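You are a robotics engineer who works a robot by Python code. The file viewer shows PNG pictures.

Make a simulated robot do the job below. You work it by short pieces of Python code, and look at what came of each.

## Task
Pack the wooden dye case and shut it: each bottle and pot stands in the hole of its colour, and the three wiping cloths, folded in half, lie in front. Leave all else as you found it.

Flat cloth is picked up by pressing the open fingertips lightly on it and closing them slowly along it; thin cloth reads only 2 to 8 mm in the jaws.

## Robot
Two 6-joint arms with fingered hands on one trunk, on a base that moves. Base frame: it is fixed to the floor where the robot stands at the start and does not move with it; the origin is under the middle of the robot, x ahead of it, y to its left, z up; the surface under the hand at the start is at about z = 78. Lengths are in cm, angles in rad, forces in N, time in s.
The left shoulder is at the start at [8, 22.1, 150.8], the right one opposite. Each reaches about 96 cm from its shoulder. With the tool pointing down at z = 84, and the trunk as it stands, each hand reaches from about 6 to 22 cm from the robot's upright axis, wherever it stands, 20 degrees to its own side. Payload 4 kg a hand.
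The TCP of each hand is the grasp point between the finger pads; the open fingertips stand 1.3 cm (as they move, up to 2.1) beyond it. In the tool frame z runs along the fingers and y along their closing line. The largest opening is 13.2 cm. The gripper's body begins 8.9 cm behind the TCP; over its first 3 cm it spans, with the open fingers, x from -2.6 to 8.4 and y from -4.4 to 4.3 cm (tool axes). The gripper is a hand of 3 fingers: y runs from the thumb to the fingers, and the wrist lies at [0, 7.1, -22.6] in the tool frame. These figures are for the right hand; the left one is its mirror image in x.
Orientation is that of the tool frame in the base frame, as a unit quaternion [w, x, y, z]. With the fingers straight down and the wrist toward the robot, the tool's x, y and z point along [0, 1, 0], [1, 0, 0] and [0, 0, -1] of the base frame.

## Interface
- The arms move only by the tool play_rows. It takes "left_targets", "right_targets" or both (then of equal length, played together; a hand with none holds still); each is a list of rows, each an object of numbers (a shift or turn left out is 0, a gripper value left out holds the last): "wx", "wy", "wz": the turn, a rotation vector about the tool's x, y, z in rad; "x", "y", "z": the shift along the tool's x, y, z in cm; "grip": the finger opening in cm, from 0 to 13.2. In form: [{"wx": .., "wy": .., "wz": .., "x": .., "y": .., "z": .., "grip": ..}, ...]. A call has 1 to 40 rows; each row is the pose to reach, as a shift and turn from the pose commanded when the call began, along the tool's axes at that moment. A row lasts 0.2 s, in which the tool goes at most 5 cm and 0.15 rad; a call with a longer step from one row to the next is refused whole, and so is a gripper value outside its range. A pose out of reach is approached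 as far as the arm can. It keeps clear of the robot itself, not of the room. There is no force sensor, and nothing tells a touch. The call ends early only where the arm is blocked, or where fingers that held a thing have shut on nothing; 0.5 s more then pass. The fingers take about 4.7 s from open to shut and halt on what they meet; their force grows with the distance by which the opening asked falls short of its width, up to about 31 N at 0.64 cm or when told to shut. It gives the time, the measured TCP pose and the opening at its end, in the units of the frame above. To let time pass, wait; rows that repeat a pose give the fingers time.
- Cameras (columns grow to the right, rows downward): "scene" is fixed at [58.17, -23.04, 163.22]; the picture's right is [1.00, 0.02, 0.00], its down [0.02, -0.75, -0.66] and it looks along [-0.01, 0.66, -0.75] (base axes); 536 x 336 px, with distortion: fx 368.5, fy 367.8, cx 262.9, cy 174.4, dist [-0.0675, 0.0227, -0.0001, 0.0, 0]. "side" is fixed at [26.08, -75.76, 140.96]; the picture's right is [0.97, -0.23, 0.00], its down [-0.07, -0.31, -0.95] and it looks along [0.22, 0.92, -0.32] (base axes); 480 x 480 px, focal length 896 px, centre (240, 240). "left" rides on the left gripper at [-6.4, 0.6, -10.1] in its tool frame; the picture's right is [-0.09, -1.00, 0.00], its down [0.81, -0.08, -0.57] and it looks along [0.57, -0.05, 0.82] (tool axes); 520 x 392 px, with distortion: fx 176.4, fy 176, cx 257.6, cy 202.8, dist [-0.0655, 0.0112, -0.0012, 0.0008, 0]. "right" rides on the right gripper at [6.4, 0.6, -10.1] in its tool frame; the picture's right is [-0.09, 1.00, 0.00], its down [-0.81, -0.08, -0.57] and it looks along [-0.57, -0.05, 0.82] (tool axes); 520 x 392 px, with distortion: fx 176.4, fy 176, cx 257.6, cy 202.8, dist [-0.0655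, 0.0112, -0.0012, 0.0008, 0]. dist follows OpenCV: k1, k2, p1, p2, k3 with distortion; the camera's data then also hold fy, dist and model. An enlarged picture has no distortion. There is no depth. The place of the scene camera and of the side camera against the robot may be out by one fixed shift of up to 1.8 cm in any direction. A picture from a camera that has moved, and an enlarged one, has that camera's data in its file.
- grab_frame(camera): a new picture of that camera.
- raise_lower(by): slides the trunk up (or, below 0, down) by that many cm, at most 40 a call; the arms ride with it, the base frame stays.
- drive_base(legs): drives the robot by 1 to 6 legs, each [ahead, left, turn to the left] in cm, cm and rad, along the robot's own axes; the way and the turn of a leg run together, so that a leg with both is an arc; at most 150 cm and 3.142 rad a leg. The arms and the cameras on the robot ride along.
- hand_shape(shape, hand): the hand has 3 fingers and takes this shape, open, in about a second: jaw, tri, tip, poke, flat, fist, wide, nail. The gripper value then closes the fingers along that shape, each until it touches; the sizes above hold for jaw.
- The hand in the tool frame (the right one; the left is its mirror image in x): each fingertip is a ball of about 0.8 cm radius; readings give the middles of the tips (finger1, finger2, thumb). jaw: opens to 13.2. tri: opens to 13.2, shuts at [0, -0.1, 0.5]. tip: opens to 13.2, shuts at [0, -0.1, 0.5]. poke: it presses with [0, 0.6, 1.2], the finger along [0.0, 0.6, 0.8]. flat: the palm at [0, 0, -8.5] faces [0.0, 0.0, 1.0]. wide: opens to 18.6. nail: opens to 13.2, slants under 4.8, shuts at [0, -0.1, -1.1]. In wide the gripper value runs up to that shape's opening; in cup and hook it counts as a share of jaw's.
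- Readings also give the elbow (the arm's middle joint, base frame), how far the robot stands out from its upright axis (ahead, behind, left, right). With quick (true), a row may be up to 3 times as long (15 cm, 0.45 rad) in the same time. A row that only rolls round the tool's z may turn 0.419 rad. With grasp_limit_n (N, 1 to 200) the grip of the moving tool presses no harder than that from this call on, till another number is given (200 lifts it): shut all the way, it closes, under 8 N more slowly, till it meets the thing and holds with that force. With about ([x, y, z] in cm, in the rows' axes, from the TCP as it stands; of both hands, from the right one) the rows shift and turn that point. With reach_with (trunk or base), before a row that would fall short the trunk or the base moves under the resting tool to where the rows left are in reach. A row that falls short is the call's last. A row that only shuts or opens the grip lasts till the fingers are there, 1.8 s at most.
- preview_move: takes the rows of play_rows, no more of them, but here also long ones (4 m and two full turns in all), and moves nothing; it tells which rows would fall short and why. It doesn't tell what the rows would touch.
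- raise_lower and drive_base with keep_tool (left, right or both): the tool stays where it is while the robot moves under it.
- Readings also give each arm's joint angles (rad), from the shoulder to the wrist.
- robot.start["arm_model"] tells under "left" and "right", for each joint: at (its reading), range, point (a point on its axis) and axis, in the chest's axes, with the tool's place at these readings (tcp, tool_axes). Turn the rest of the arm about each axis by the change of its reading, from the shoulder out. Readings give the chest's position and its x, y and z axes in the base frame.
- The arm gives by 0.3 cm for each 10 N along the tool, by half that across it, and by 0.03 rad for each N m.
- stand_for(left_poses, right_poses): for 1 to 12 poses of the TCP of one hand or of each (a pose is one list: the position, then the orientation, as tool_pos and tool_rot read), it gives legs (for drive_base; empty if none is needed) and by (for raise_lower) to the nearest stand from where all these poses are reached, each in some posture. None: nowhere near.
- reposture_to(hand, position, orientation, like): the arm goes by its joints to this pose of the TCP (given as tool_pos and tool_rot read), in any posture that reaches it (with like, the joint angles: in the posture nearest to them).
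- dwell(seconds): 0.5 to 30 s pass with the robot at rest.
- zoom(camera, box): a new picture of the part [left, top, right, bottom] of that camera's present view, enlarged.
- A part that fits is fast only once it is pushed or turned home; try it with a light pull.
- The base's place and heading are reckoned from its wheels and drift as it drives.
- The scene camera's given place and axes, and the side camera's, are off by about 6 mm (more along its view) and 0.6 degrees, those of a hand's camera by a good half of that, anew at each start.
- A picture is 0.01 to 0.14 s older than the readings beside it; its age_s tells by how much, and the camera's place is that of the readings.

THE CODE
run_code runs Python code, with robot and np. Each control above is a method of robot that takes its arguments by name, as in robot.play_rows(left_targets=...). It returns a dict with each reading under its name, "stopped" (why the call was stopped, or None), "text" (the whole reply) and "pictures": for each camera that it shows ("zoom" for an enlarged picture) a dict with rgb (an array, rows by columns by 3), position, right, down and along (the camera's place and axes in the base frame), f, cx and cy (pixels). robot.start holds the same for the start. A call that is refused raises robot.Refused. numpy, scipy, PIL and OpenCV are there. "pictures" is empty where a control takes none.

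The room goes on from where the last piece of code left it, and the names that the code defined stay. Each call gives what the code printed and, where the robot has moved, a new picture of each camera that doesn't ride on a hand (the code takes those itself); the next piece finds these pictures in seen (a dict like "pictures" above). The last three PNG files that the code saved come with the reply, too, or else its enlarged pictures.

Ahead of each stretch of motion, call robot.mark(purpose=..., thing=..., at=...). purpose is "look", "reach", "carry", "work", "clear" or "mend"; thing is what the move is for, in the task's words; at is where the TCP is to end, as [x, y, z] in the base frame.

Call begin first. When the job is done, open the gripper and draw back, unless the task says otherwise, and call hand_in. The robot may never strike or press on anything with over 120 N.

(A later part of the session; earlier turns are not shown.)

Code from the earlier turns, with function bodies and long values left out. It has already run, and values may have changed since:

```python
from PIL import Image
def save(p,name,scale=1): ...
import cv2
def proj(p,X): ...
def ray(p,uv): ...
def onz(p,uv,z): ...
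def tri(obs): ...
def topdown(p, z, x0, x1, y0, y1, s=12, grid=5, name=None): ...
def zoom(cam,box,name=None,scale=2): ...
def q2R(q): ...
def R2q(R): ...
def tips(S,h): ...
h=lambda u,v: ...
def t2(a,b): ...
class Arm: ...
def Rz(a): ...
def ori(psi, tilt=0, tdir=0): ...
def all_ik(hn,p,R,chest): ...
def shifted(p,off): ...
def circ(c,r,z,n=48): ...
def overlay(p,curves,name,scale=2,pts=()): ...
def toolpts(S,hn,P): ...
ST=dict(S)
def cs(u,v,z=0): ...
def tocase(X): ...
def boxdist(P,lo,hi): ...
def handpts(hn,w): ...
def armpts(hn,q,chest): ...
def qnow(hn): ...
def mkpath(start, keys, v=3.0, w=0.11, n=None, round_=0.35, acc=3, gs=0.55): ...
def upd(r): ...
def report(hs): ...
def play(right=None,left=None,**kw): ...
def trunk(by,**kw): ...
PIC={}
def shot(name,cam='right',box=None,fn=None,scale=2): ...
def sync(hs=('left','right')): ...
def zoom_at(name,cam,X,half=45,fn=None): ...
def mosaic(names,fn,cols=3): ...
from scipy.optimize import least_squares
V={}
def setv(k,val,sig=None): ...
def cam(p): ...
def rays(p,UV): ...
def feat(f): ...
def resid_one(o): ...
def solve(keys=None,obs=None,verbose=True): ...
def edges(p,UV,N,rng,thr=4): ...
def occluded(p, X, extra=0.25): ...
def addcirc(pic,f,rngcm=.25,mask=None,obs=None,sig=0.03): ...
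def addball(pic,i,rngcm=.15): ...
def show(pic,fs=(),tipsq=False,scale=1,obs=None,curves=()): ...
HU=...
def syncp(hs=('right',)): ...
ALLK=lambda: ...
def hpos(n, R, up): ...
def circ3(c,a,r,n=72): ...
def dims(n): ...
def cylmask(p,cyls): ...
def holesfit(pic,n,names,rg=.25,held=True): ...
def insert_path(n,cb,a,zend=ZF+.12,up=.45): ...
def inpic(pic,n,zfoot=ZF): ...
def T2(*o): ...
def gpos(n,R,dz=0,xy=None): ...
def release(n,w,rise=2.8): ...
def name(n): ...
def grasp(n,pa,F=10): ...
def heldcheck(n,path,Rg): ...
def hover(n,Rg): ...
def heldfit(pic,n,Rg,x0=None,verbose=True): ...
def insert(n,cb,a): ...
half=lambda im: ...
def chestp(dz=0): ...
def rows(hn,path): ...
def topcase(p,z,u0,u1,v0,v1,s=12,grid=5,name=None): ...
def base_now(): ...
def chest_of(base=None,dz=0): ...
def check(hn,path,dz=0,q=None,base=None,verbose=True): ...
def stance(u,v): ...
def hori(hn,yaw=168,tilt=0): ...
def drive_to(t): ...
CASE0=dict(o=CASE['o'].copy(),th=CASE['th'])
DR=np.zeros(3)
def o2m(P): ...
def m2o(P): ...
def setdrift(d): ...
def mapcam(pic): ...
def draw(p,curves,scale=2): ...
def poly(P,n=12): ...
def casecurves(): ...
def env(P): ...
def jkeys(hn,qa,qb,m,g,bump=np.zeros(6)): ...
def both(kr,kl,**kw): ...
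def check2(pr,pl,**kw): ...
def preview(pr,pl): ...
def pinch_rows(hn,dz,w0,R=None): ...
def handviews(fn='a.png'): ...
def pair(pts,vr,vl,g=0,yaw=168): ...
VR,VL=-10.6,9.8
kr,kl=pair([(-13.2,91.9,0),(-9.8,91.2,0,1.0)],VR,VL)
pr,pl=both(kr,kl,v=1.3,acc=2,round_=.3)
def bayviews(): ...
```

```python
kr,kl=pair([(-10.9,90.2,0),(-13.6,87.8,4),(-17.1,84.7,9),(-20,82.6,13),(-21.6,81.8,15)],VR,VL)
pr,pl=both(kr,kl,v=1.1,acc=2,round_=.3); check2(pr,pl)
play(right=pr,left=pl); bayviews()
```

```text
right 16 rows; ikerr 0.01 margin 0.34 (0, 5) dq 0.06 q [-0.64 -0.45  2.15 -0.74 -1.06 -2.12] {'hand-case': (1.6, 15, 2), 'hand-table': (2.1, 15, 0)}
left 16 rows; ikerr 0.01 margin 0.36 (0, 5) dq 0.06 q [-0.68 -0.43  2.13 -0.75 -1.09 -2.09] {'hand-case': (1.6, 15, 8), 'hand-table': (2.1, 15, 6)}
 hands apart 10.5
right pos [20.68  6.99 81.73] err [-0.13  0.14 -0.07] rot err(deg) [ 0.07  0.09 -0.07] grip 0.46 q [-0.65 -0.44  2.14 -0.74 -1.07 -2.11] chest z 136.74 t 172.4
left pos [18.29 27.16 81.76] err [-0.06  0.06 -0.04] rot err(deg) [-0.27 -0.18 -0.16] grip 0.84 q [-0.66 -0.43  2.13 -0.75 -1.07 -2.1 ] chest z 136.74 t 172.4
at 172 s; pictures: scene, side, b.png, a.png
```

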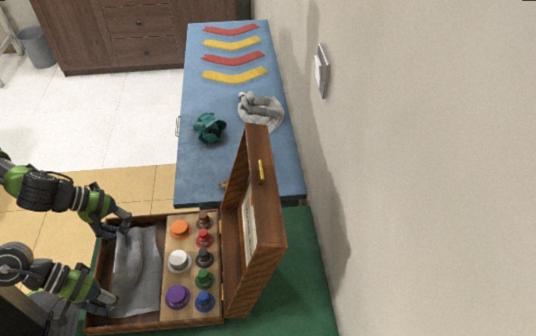

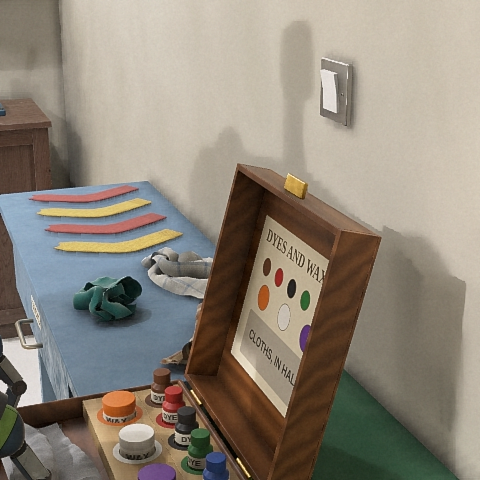

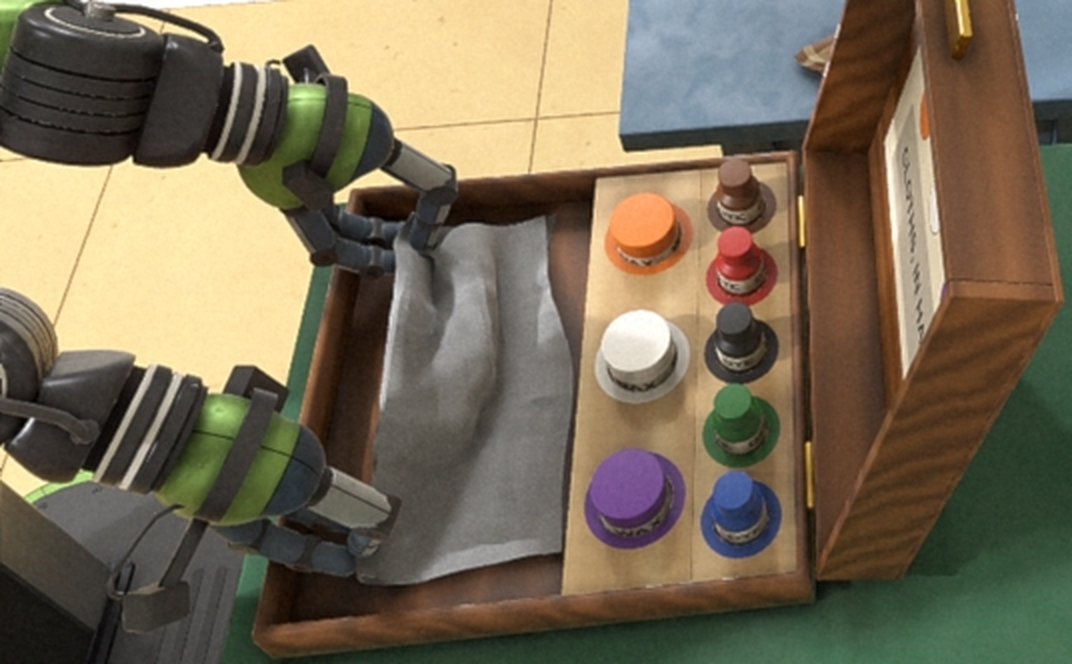

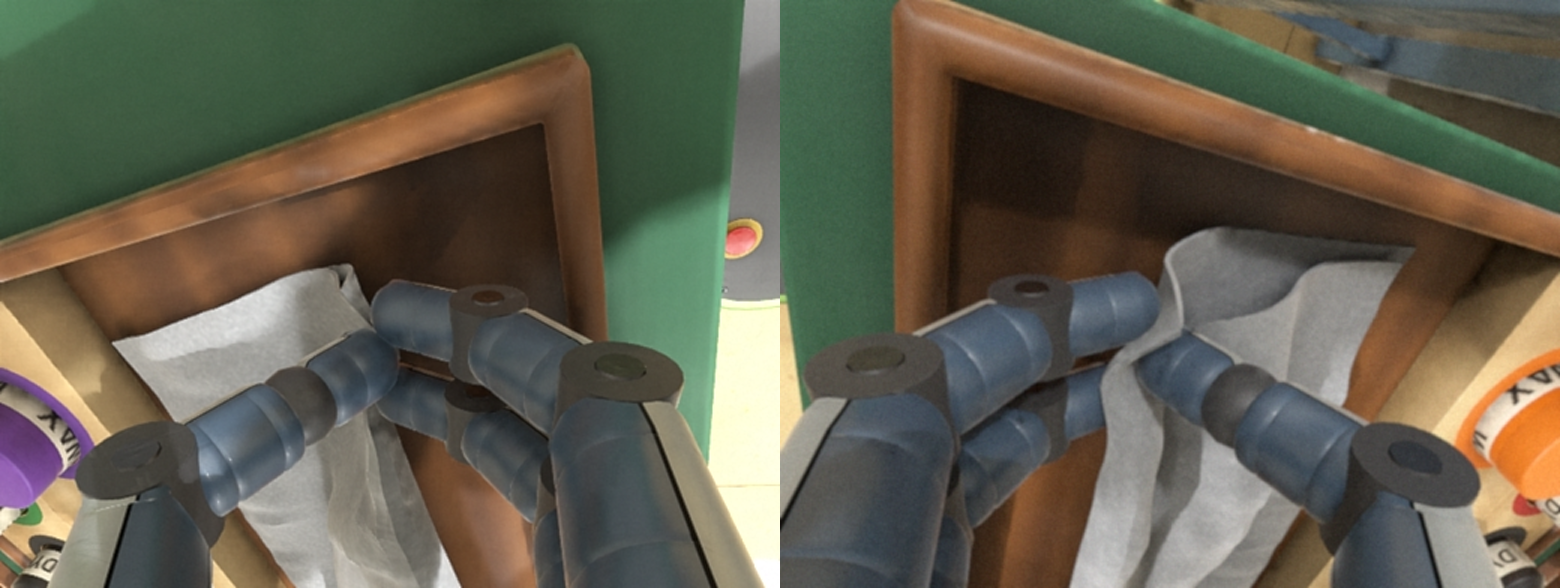

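```python
kr,kl=pair([(-22.5,81.9,15)],VR,VL)
pr,pl=both(kr,kl,v=.5,acc=1)
pr.append((pr[-1][0],pr[-1][1],2.2)); pl.append((pl[-1][0],pl[-1][1],2.2)); check2(pr,pl)
play(right=pr,left=pl)
robot.mark(purpose='clear',thing='grey wiping cloth',at=cs(-21,VR,88).round(1).tolist())
kr,kl=pair([(-22.8,83.5,13,.9),(-20.5,88.5,3)],VR,VL,2.2); kr[-1]=kr[-1][:2]+(4.5,); kl[-1]=kl[-1][:2]+(4.5,)
pr,pl=both(kr,kl,v=1.6,acc=2); check2(pr,pl)
play(right=pr,left=pl); bayviews()
mosaic([topcase(cam(k),79.2,-29,-6,-17,17,s=22,grid=2) for k in('bS','bR','bL')],'c.png',2)
```

```text
right 4 rows; ikerr 0.01 margin 0.40 (2, 2) dq 0.01 q [-0.66 -0.47  2.16 -0.76 -1.08 -2.09] {'hand-case': (0.2, 3, 1), 'hand-table': (1.9, 3, 0)}
left 4 rows; ikerr 0.01 margin 0.42 (2, 2) dq 0.01 q [-0.71 -0.45  2.15 -0.77 -1.1  -2.07] {'hand-case': (0.2, 3, 7), 'hand-table': (1.9, 3, 6)}
 hands apart 10.5
right pos [19.95  6.84 82.01] err [0.03 0.1  0.11] rot err(deg) [-0.01  0.17 -0.08] grip 2.28 q [-0.67 -0.46  2.16 -0.75 -1.08 -2.1 ] chest z 136.75 t 174.4
left pos [17.51 27.1  82.01] err [0.06 0.11 0.11] rot err(deg) [-0.18 -0.09 -0.31] grip 2.21 q [-0.68 -0.45  2.15 -0.76 -1.08 -2.09] chest z 136.75 t 174.4
right 8 rows; ikerr 0.01 margin 0.28 (7, 2) dq 0.08 q [-0.51 -0.27  2.28 -0.47 -1.42 -2.49] {'hand-case': (0.4, 0, 1), 'hand-table': (2.2, 0, 0)}
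left 8 rows; ikerr 0.01 margin 0.30 (7, 2) dq 0.08 q [-0.55 -0.26  2.27 -0.48 -1.43 -2.46] {'hand-case': (0.4, 0, 7), 'hand-table': (2.2, 0, 6)}
 hands apart 10.5
right pos [21.82  7.01 88.45] err [-0.08  0.03 -0.05] rot err(deg) [ 0.24  0.11 -0.03] grip 4.44 q [-0.51 -0.27  2.28 -0.46 -1.41 -2.48] chest z 136.74 t 176.5
left pos [19.39 27.32 88.43] err [-0.05  0.09 -0.07] rot err(deg) [-0.17 -0.11 -0.29] grip 4.39 q [-0.53 -0.26  2.27 -0.47 -1.42 -2.47] chest z 136.74 t 176.5
at 176 s; pictures: scene, side, b.png, a.png, c.png
```

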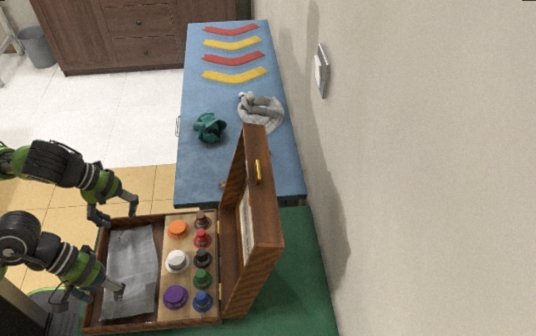

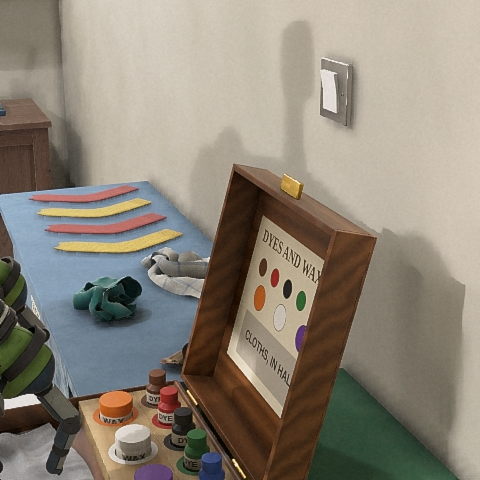

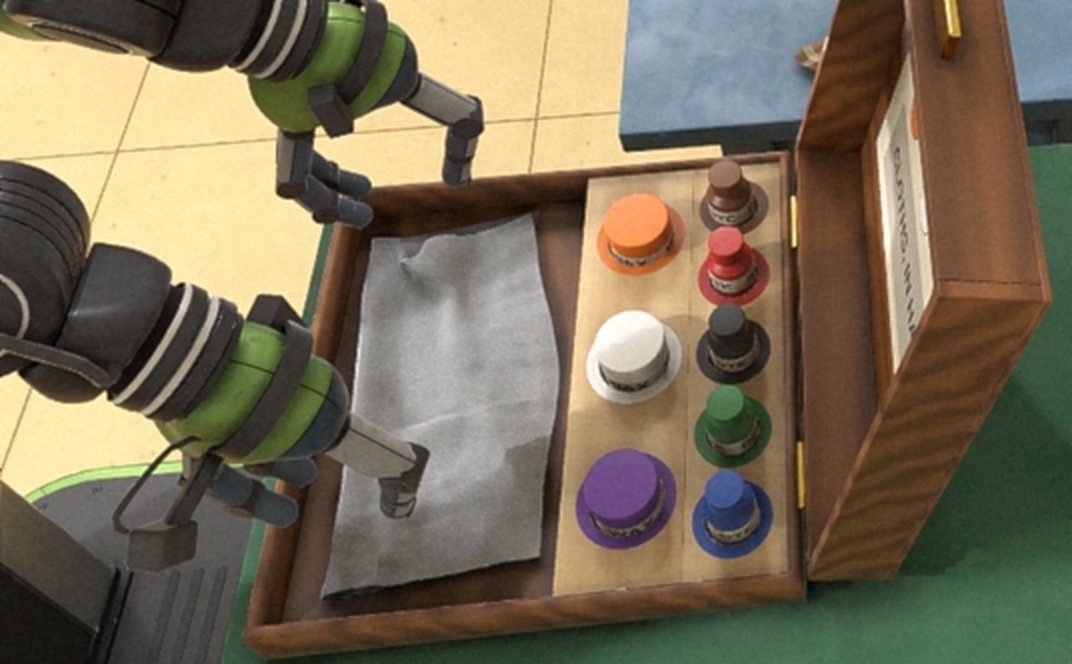

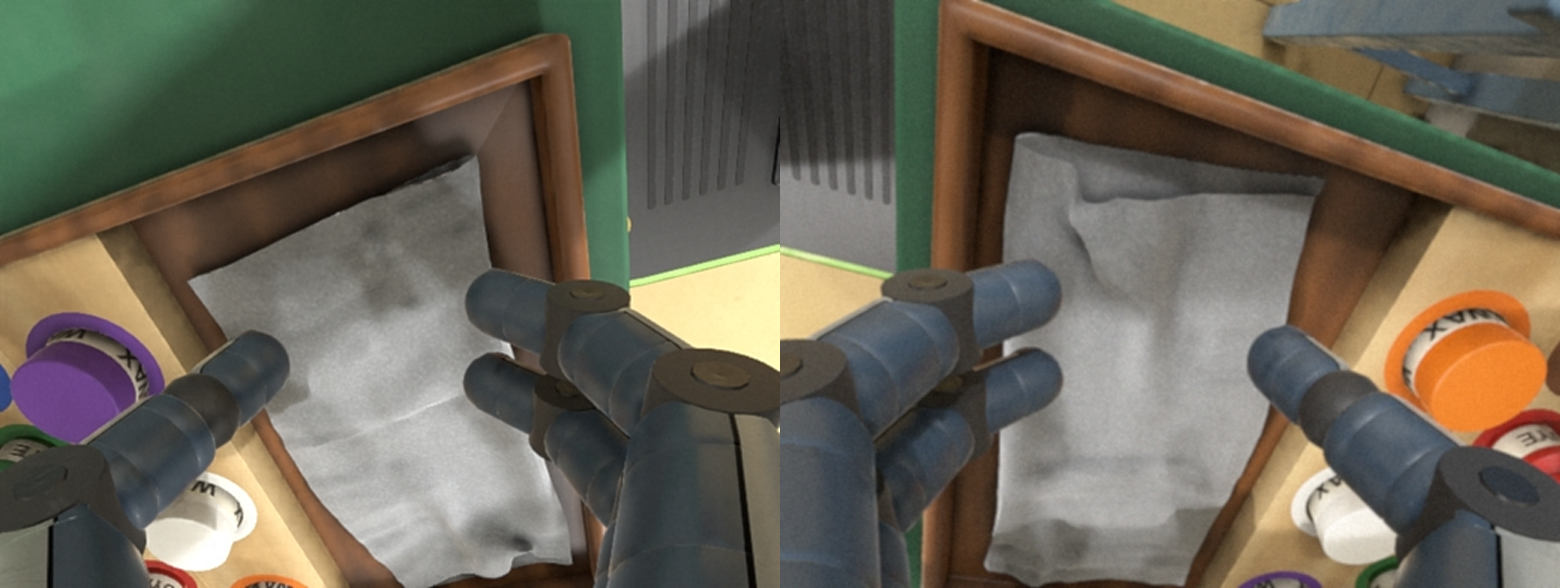

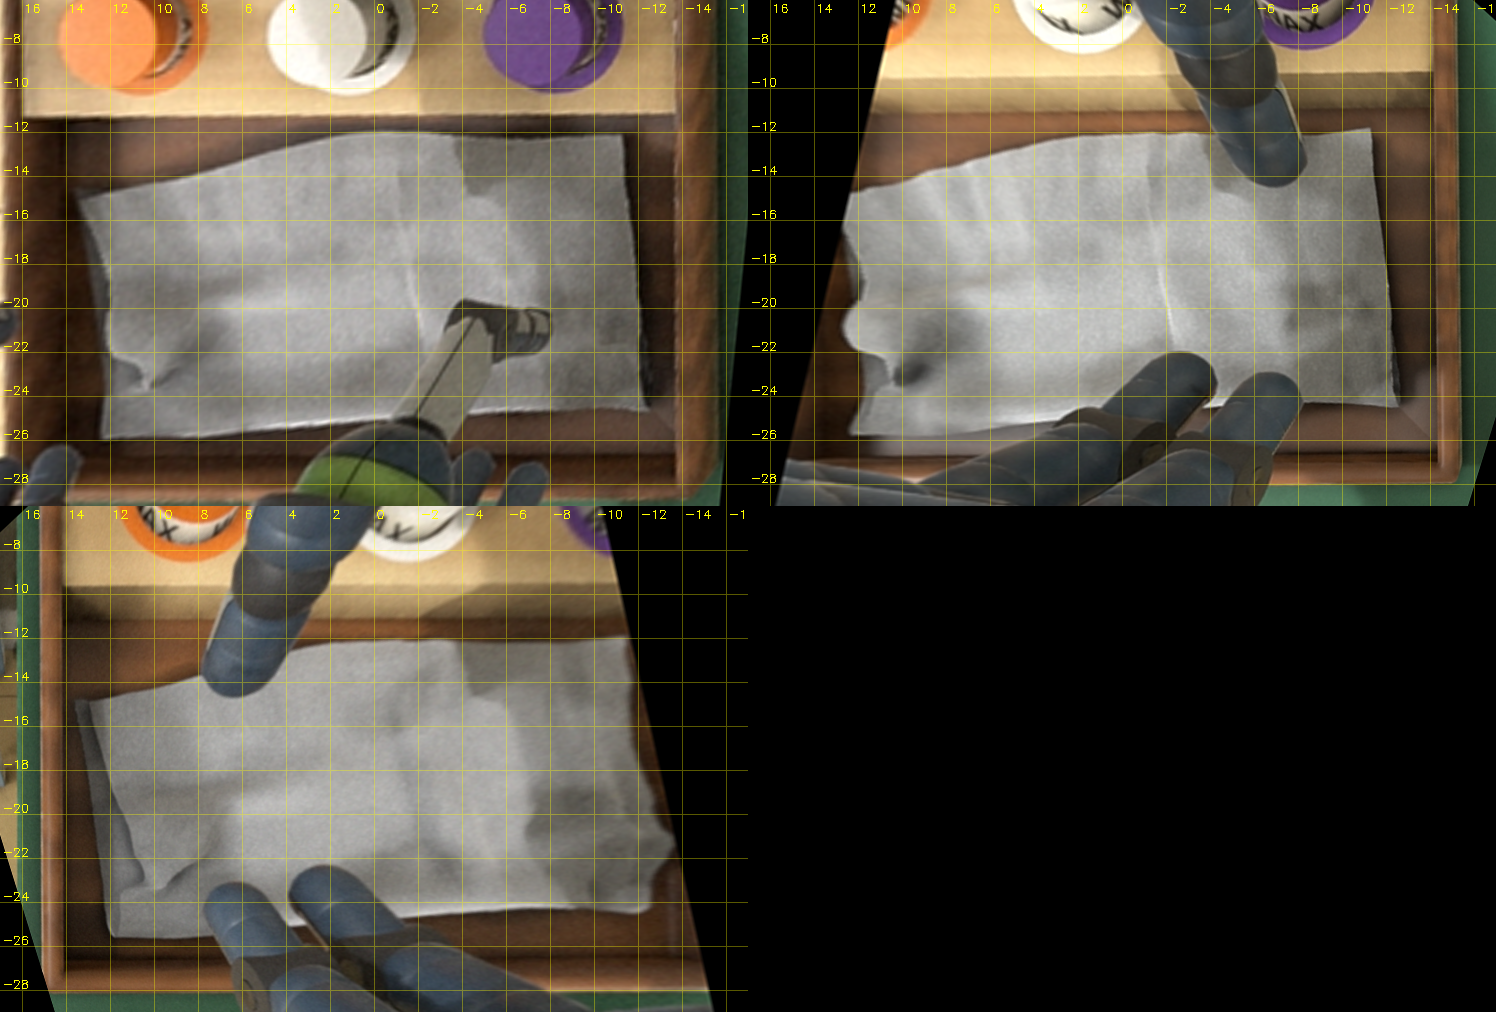

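```python
def refit_case(pic='sc_now'):
    # fit the case's shift in the map from the fixed scene camera (rings' near arcs and the tops)
    shot(pic,'scene',[150,205,245,325]); x=np.zeros(3); H0={n:V['h_'+n].copy() for n in HU}; o0=CASE0['o'][:2].copy()
    def put(x):
        for n in HU: V['h_'+n]=o0+x[:2]+(Rz(x[2])[:2,:2]@(H0[n]-o0))
    best=None
    p=cam(pic); obs=[]
    for x0 in ([0,0,0],[-.6,0,0],[.6,0,0]):
        x=np.array(x0,float)
        for rg in(.45,.25,.15):
            put(x); obs=[]
            cyl=[(V['h_'+k],dims(k)[1]-.1,V['zi'][0]+.3,78.9+dims(k)[2]) for k in HU]
            for n in HU: addcirc(pic,('ring',n),rg,mask=cylmask(p,cyl),obs=obs)
            def f(x): put(x); return np.concatenate([resid_one(o) for o in obs])
            s=least_squares(f,x,loss='cauchy',f_scale=.5); x=s.x
        sc=s.cost/len(s.fun)
        if best is None or sc<best[0]: best=(sc,x.copy(),obs)
    x=best[1]; put(x); CASE0['o']=np.r_[V['h_black'],0]; CASE0['th']+=x[2]; setdrift(DR.copy())
    print('case moved',x,'score',best[0],CASE0)
    return show(pic,[('ring',n) for n in HU],scale=2,obs=best[2])
TABLE=dict(CASE0)   # the table's frame stays where the case first stood
Image.fromarray(refit_case()).save('a.png')
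topdown(cam('wL'),0,-130,40,-170,20,s=4,grid=10,name='b.png')
```

```text
case moved [-0.59  0.02  0.26] score 0.009688310262480192 {'o': array([40.43, 20.14,  0.  ]), 'th': np.float64(7.186942510572169)}
at 176 s; pictures: a.png, b.png
```

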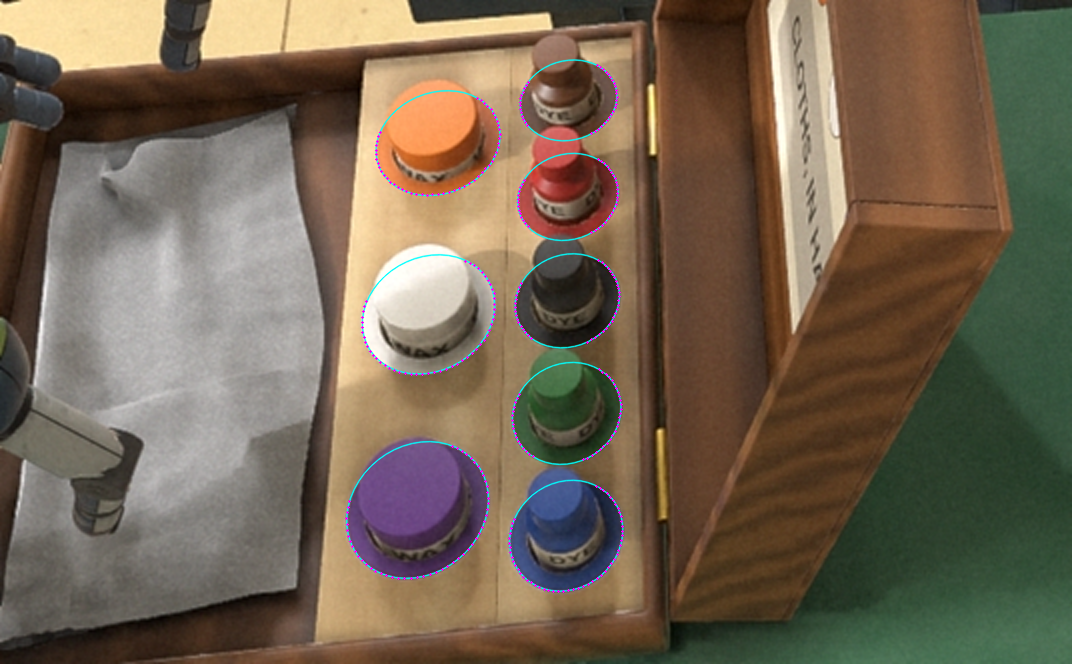

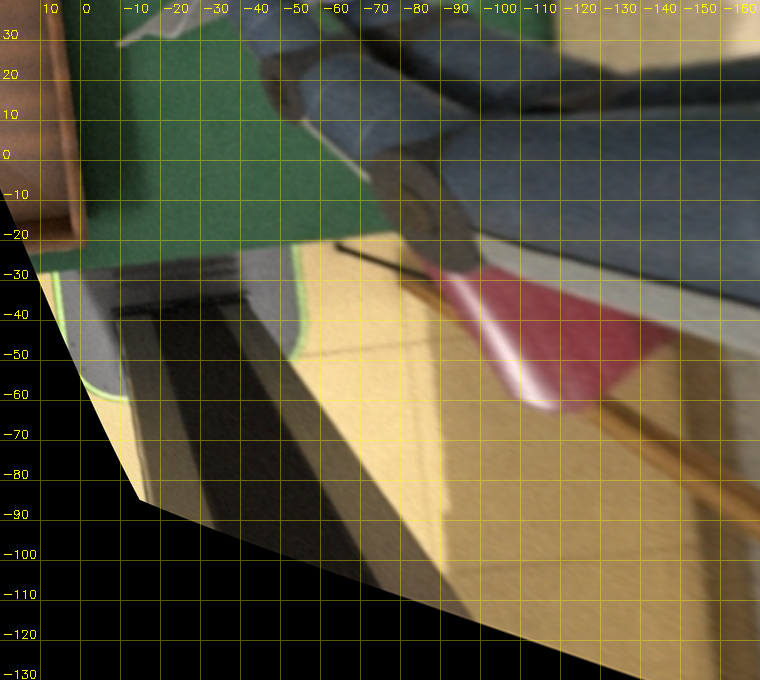

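```python
shot('L3','left',fn='a.png'); save(PIC['wL'],'b.png',2); save(PIC['gL'],'c.png',2)
print(base_now(),ST['stands out'])
```

```text
[-18.36  12.73   0.12] [46.0, 29.0, 33.0, 33.0]
at 176 s; pictures: a.png, b.png, c.png
```

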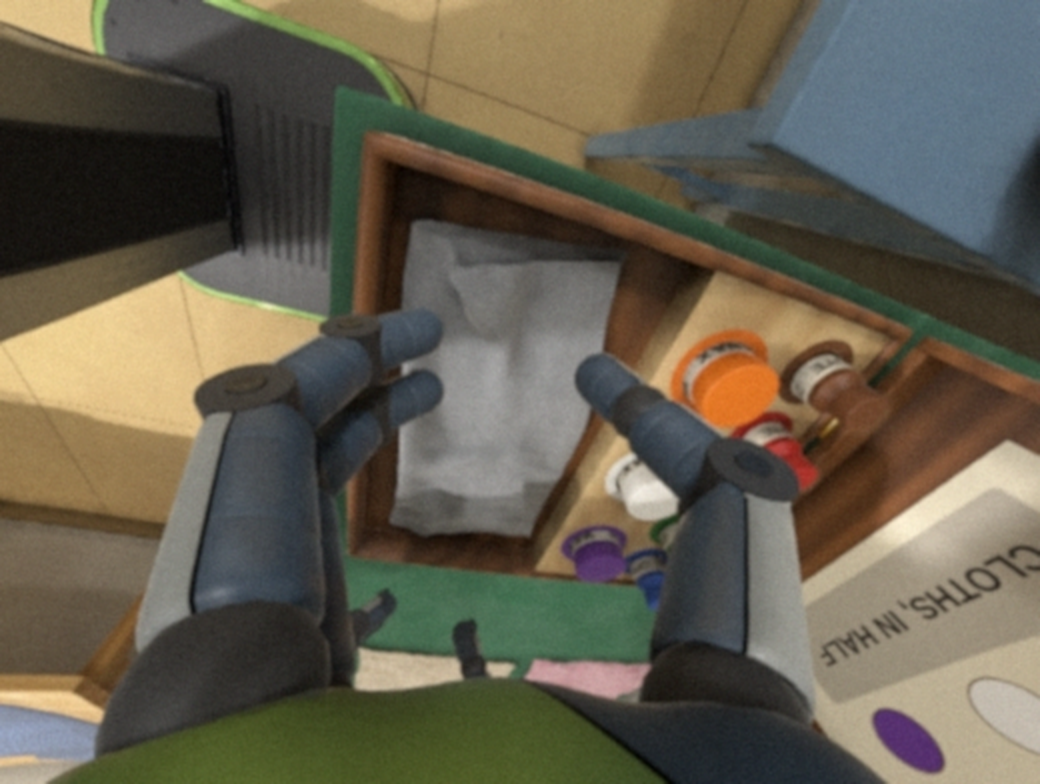

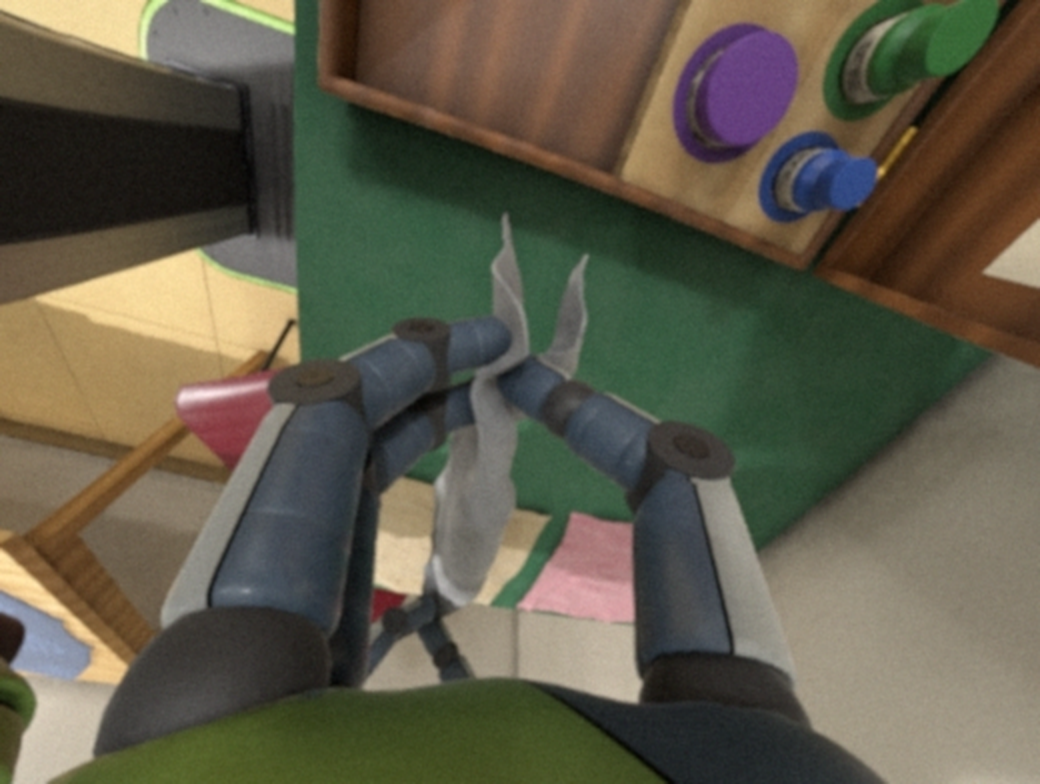

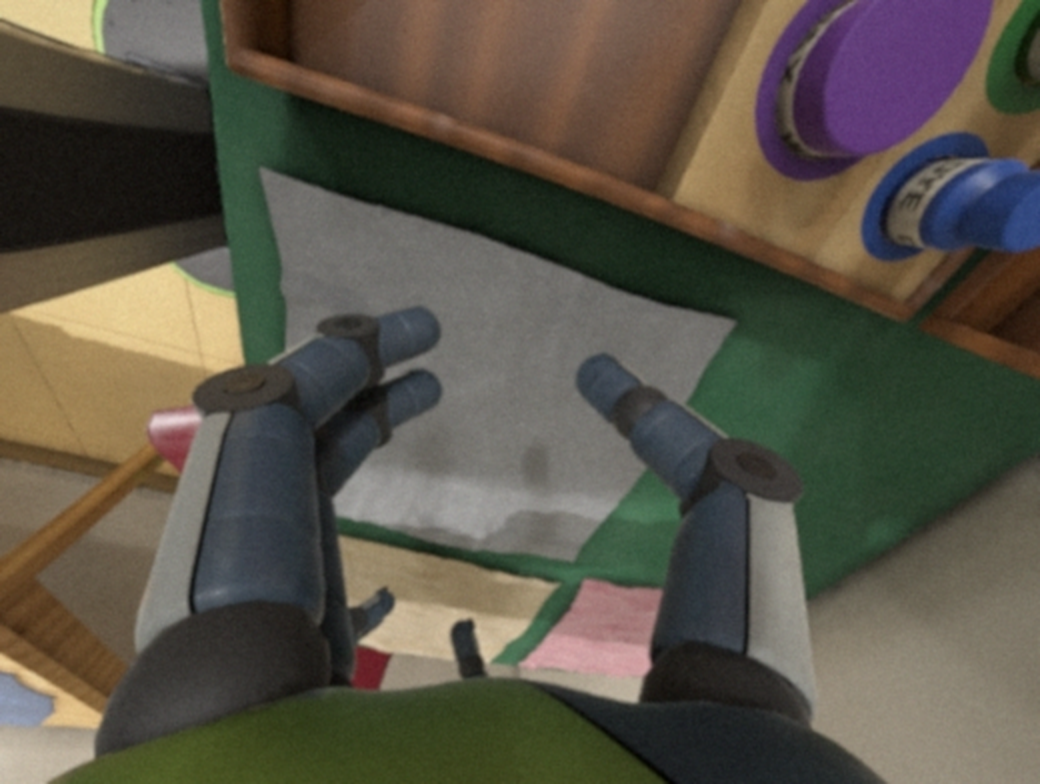

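```python
def totab(X): return (np.asarray(X)-TABLE['o'])@Rz(TABLE['th'])
X,r=tri([(cam('wL'),h(177,403)),(cam('gL'),h(149,428))]); print('seat corner',X,totab(X),r)
for z in(42,46,50): print(z,[totab(onz(cam('wL'),h(*uv),z)) for uv in[(177,403),(185,385),(232,468),(272,372)]])
print('foot',totab(onz(cam('wL'),h(291,322),0)),'table leg',totab(onz(cam('wL'),h(262,355),0)))
X,r=tri([(cam('wL'),h(20,540)),(cam('L3'),h(80,680))]); print('table corner',totab(X),r)
for k,uvs in(('s0',[(437,597),(435,660),(370,602)]),('p1',[(995,452),(915,537),(1040,608)]),('black_wide',[(985,543),(1040,575),(1040,490)])):
    for z in(46,80): print(k,z,[totab(onz(cam(k),h(*uv),z)) for uv in uvs])
shot('R3','right'); shot('S3','scene')
def toprobot(p,z,base,**kw):
    q=dict(p); Rb=Rz(np.degrees(base[2])); q['position']=(p['position']-[base[0],base[1],0])@Rb
    for k in('right','down','along'): q[k]=p[k]@Rb
    return topdown(q,z,-40,40,-40,40,5,10)
mosaic([toprobot(cam(k),z,base_now()) for z in(20,30) for k in('L3','R3','S3')],'a.png',3)
```

```text
seat corner [-25.12 -67.64  43.6 ] [-76.25 -79.14  43.6 ] [0.14 0.14]
42 [array([-77.72, -80.9 ,  42.  ]), array([-74.54, -74.79,  42.  ]), array([-68.19, -99.78,  42.  ]), array([-54.52, -65.2 ,  42.  ])]
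46 [array([-73.77, -76.74,  46.  ]), array([-70.8 , -71.02,  46.  ]), array([-64.85, -94.41,  46.  ]), array([-52.05, -62.04,  46.  ])]
50 [array([-69.83, -72.58,  50.  ]), array([-67.06, -67.25,  50.  ]), array([-61.52, -89.05,  50.  ]), array([-49.59, -58.89,  50.  ])]
foot [-72.63 -76.72   0.  ] table leg [-83.26 -92.25   0.  ]
table corner [-79.87 -86.5   75.17] [0.19 0.19]
s0 46 [array([ -34.81, -134.85,   46.  ]), array([ -57.74, -194.87,   46.  ]), array([ -61.59, -134.31,   46.  ])]
s0 80 [array([ -5.02, -69.58,  80.  ]), array([-15.6 , -97.26,  80.  ]), array([-17.37, -69.33,  80.  ])]
p1 46 [array([ -40.24, -136.75,   46.  ]), array([ -75.24, -137.79,   46.  ]), array([-134.99, -223.81,   46.  ])]
p1 80 [array([ -1.69, -69.61,  80.  ]), array([-15.65, -70.02,  80.  ]), array([ -39.49, -104.34,   80.  ])]
black_wide 46 [array([ -82.62, -150.54,   46.  ]), array([-104.37, -180.78,   46.  ]), array([ -60.68, -148.27,   46.  ])]
black_wide 80 [array([-16.26, -69.46,  80.  ]), array([-22.9 , -78.69,  80.  ]), array([ -9.56, -68.77,  80.  ])]
at 176 s; pictures: a.png
```

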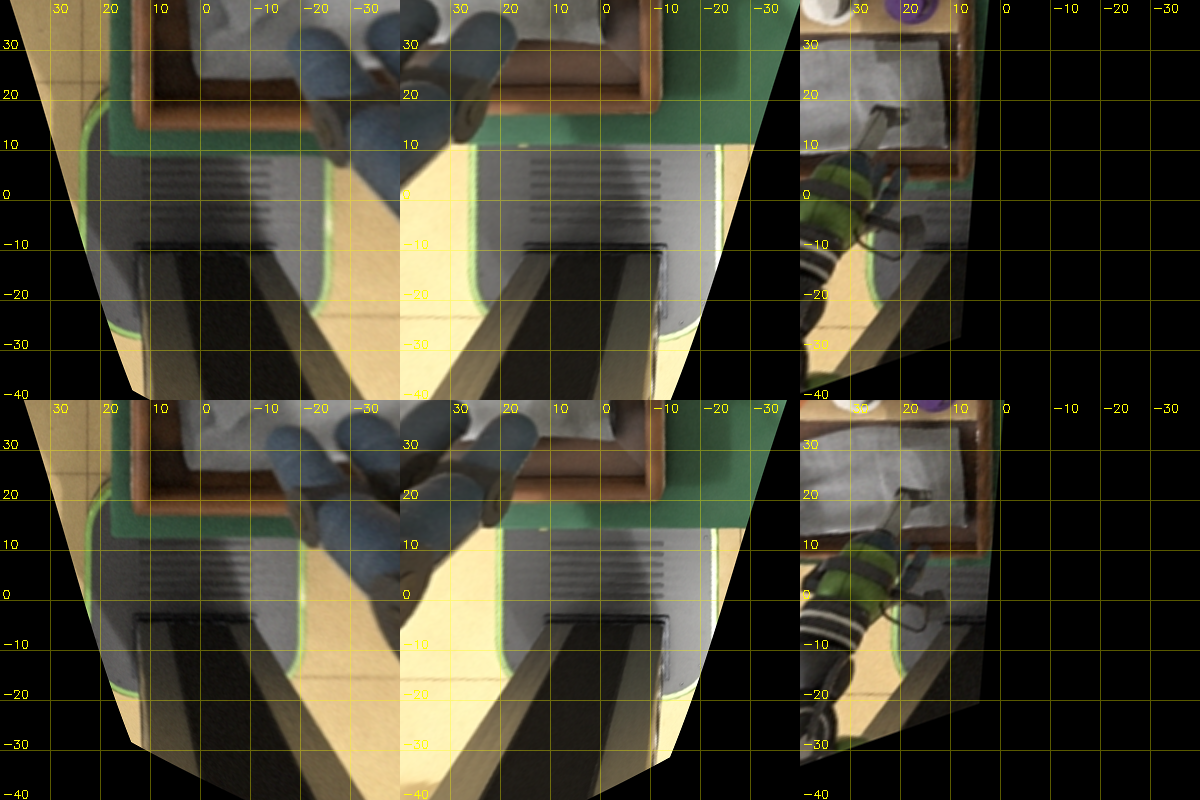

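```python
def ts(u,v,z=0): return m2o(TABLE['o']+Rz(TABLE['th'])@np.array([u,v,z],float))
def totab(X): return (o2m(X)-TABLE['o'])@Rz(TABLE['th'])
def tstance(u,v,dth=0): return np.r_[ts(u,v)[:2],np.radians(TABLE['th']-DR[2]+dth)]
for nm,st,u,vr,vl,dz in(('yellow',(-72,-35.5),-14.7,-69.2,-49.2,0),('pink',(-47,-29),13.8,-68.5,-48.3,0),('pink',(-50,-29),13.8,-68.5,-48.3,-6)):
    for yaw in(150,155):
        print(nm,st,yaw,end=' '); check('right',[(ts(u,vr,z),hori('right',yaw),5.2) for z in(85,79.2)],q=[.2,.3,1.5,-.2,-1.2,-2.8],base=tstance(*st),dz=dz)
    for yaw in(172,180):
        print(nm,st,yaw,end=' '); check('left',[(ts(u,vl,z),hori('left',yaw),5.2) for z in(85,79.2)],q=[-.6,.3,1.5,-.5,-1.2,-2.3],base=tstance(*st),dz=dz)
```

```text
yellow (-72, -35.5) 150 right 2 rows; ikerr 0.00 margin 0.19 (0, 5) dq 0.16 q [ 0.19  0.14  1.58 -0.24 -1.07 -2.77] {'hand-table': (-0.2, 1, 0)}
yellow (-72, -35.5) 155 right 2 rows; ikerr 0.00 margin 0.09 (0, 5) dq 0.16 q [ 0.2   0.14  1.59 -0.17 -1.05 -2.88] {'hand-table': (-0.2, 1, 0)}
yellow (-72, -35.5) 172 left 2 rows; ikerr 0.01 margin 0.73 (0, 4) dq 0.18 q [-0.72  0.51  1.05 -0.57 -1.13 -2.14] {'hand-table': (-0.2, 1, 0)}
yellow (-72, -35.5) 180 left 2 rows; ikerr 0.01 margin 0.62 (0, 5) dq 0.17 q [-0.71  0.49  1.09 -0.5  -1.07 -2.3 ] {'hand-table': (-0.2, 1, 0)}
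pink (-47, -29) 150 right 2 rows; ikerr 0.00 margin 0.09 (0, 5) dq 0.16 q [ 0.3   0.28  1.4  -0.17 -1.01 -2.88] {'hand-table': (-0.2, 1, 0)}
pink (-47, -29) 155 right 2 rows; ikerr 0.00 margin -0.01 (0, 5) dq 0.16 q [ 0.31  0.27  1.41 -0.1  -0.99 -2.99] {'hand-table': (-0.2, 1, 0)}
pink (-47, -29) 172 left 2 rows; ikerr 0.01 margin 0.46 (1, 2) dq 0.33 q [-0.75  0.82  0.49 -0.66 -0.95 -1.95] {'hand-table': (-0.2, 1, 0)}
pink (-47, -29) 180 left 2 rows; ikerr 0.01 margin 0.56 (1, 2) dq 0.29 q [-0.74  0.77  0.6  -0.58 -0.91 -2.14] {'hand-table': (-0.2, 1, 0)}
pink (-50, -29) 150 right 2 rows; ikerr 0.01 margin 0.09 (0, 5) dq 0.15 q [ 0.28  0.37  1.44 -0.17 -1.14 -2.88] {'hand-table': (-0.2, 1, 0)}
pink (-50, -29) 155 right 2 rows; ikerr 0.00 margin -0.00 (0, 5) dq 0.15 q [ 0.29  0.37  1.45 -0.1  -1.13 -2.99] {'hand-table': (-0.2, 1, 0)}
pink (-50, -29) 172 left 2 rows; ikerr 0.00 margin 0.57 (1, 2) dq 0.24 q [-0.72  0.86  0.61 -0.59 -1.05 -2.09] {'hand-table': (-0.2, 1, 0)}
pink (-50, -29) 180 left 2 rows; ikerr 0.01 margin 0.64 (0, 5) dq 0.21 q [-0.71  0.81  0.69 -0.52 -1.01 -2.26] {'hand-table': (-0.2, 1, 0)}
at 176 s; pictures: none, as the robot has not moved
```

```python
robot.mark(purpose='reach',thing='yellow wiping cloth',at=ts(-14.7,-69.2,79.2).round(1).tolist())
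r=drive_to(tstance(-72,-35))
shot('L4','left',fn='a.png')
def toptab(p,z,u0,u1,v0,v1,s=12,grid=5,name=None):
    q=dict(p); Rc=Rz(TABLE['th']-DR[2]); q['position']=totab(p['position'])
    for k in('right','down','along'): q[k]=p[k]@Rc
    return topdown(q,z,u0,u1,v0,v1,s,grid,name)
mosaic([toptab(cam('L4'),z,-110,-10,-130,-20,s=5,grid=10) for z in(0,22,44)],'b.png',3)
```

```text
base [-26.53 -22.61   0.12] wanted [-26.28 -23.46   0.12] stopped None
left pos [11.12 -7.79 88.39] err [-0.16  0.36 -0.11] rot err(deg) [-0.24 -0.2  -0.07] grip 4.42 q [-0.53 -0.26  2.27 -0.47 -1.42 -2.47] chest z 136.74 t 179.0
right pos [ 13.62 -28.03  88.43] err [-0.1   0.37 -0.07] rot err(deg) [0.15 0.04 0.19] grip 4.44 q [-0.51 -0.27  2.28 -0.46 -1.41 -2.48] chest z 136.74 t 179.0
at 179 s; pictures: scene, side, a.png, b.png
```

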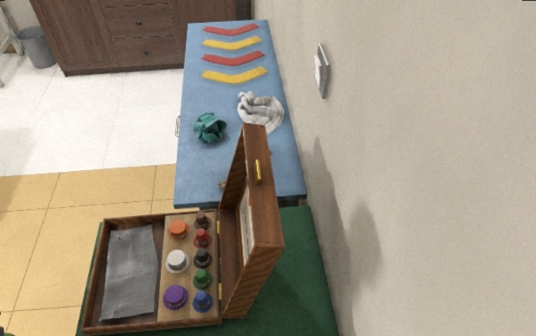

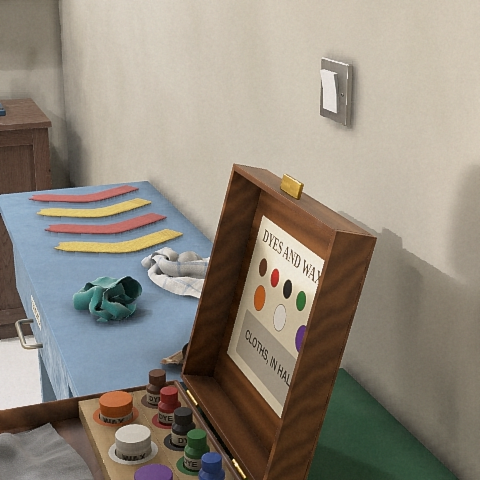

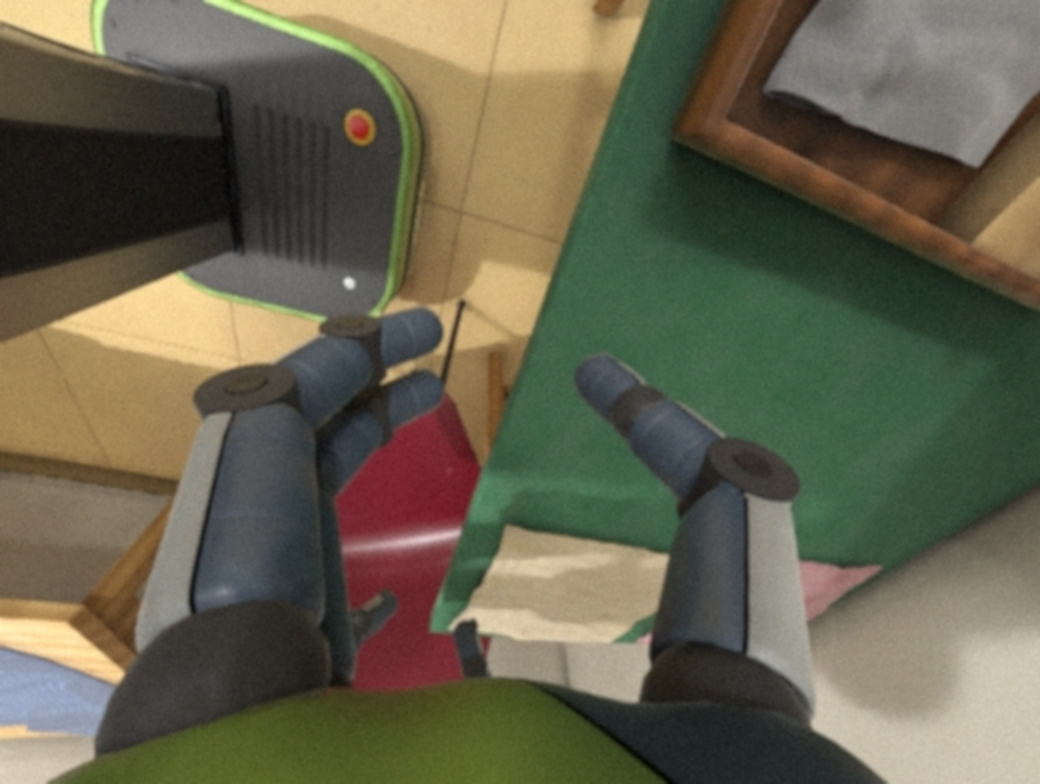

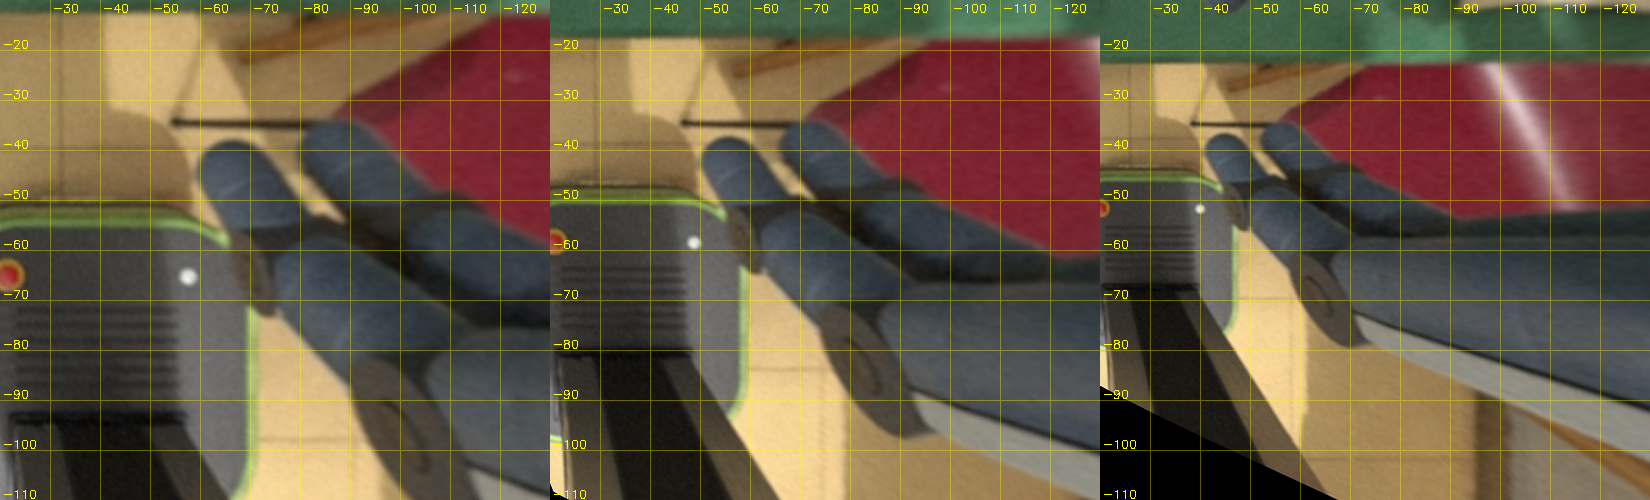

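```python
sync(); print(totab(np.r_[base_now()[:2],0]))
W0=5.2; YR,YL=153,172
kr=[(ts(-20,-60,88.5),hori('right',156),W0),(ts(-14.7,-69,86),hori('right',YR),W0)]; kl=[(ts(-20,-40,88.5),hori('left',171),W0),(ts(-14.7,-49.2,86),hori('left',YL),W0)]
pr,pl=both(kr,kl,v=3.2); check2(pr,pl)
if preview(pr,pl):
    play(right=pr,left=pl)
    shot('yR','right'); shot('yL','left')
    mosaic([toptab(cam(k),78.3,-32,3,-76,-42,s=21,grid=2) for k in('yR','yL')],'b.png',2)
```

```text
[-72.15 -34.13   0.  ]
right 13 rows; ikerr 0.00 margin 0.10 (12, 5) dq 0.10 q [ 0.23  0.18  1.74 -0.17 -1.24 -2.9 ] {}
left 13 rows; ikerr 0.01 margin 0.30 (0, 2) dq 0.13 q [-0.74  0.54  1.2  -0.54 -1.29 -2.23] {}
 hands apart 10.1
every row is in reach
right pos [ 34.65 -50.46  85.93] err [-0.05 -0.17 -0.07] rot err(deg) [0.19 0.13 0.02] grip 5.11 q [ 0.23  0.18  1.74 -0.16 -1.24 -2.9 ] chest z 136.74 t 182.8
left pos [ 32.25 -30.82  85.98] err [-0.06 -0.18 -0.02] rot err(deg) [0.32 0.04 0.09] grip 5.06 q [-0.74  0.55  1.2  -0.55 -1.29 -2.23] chest z 136.74 t 182.8
at 183 s; pictures: scene, side, b.png
```

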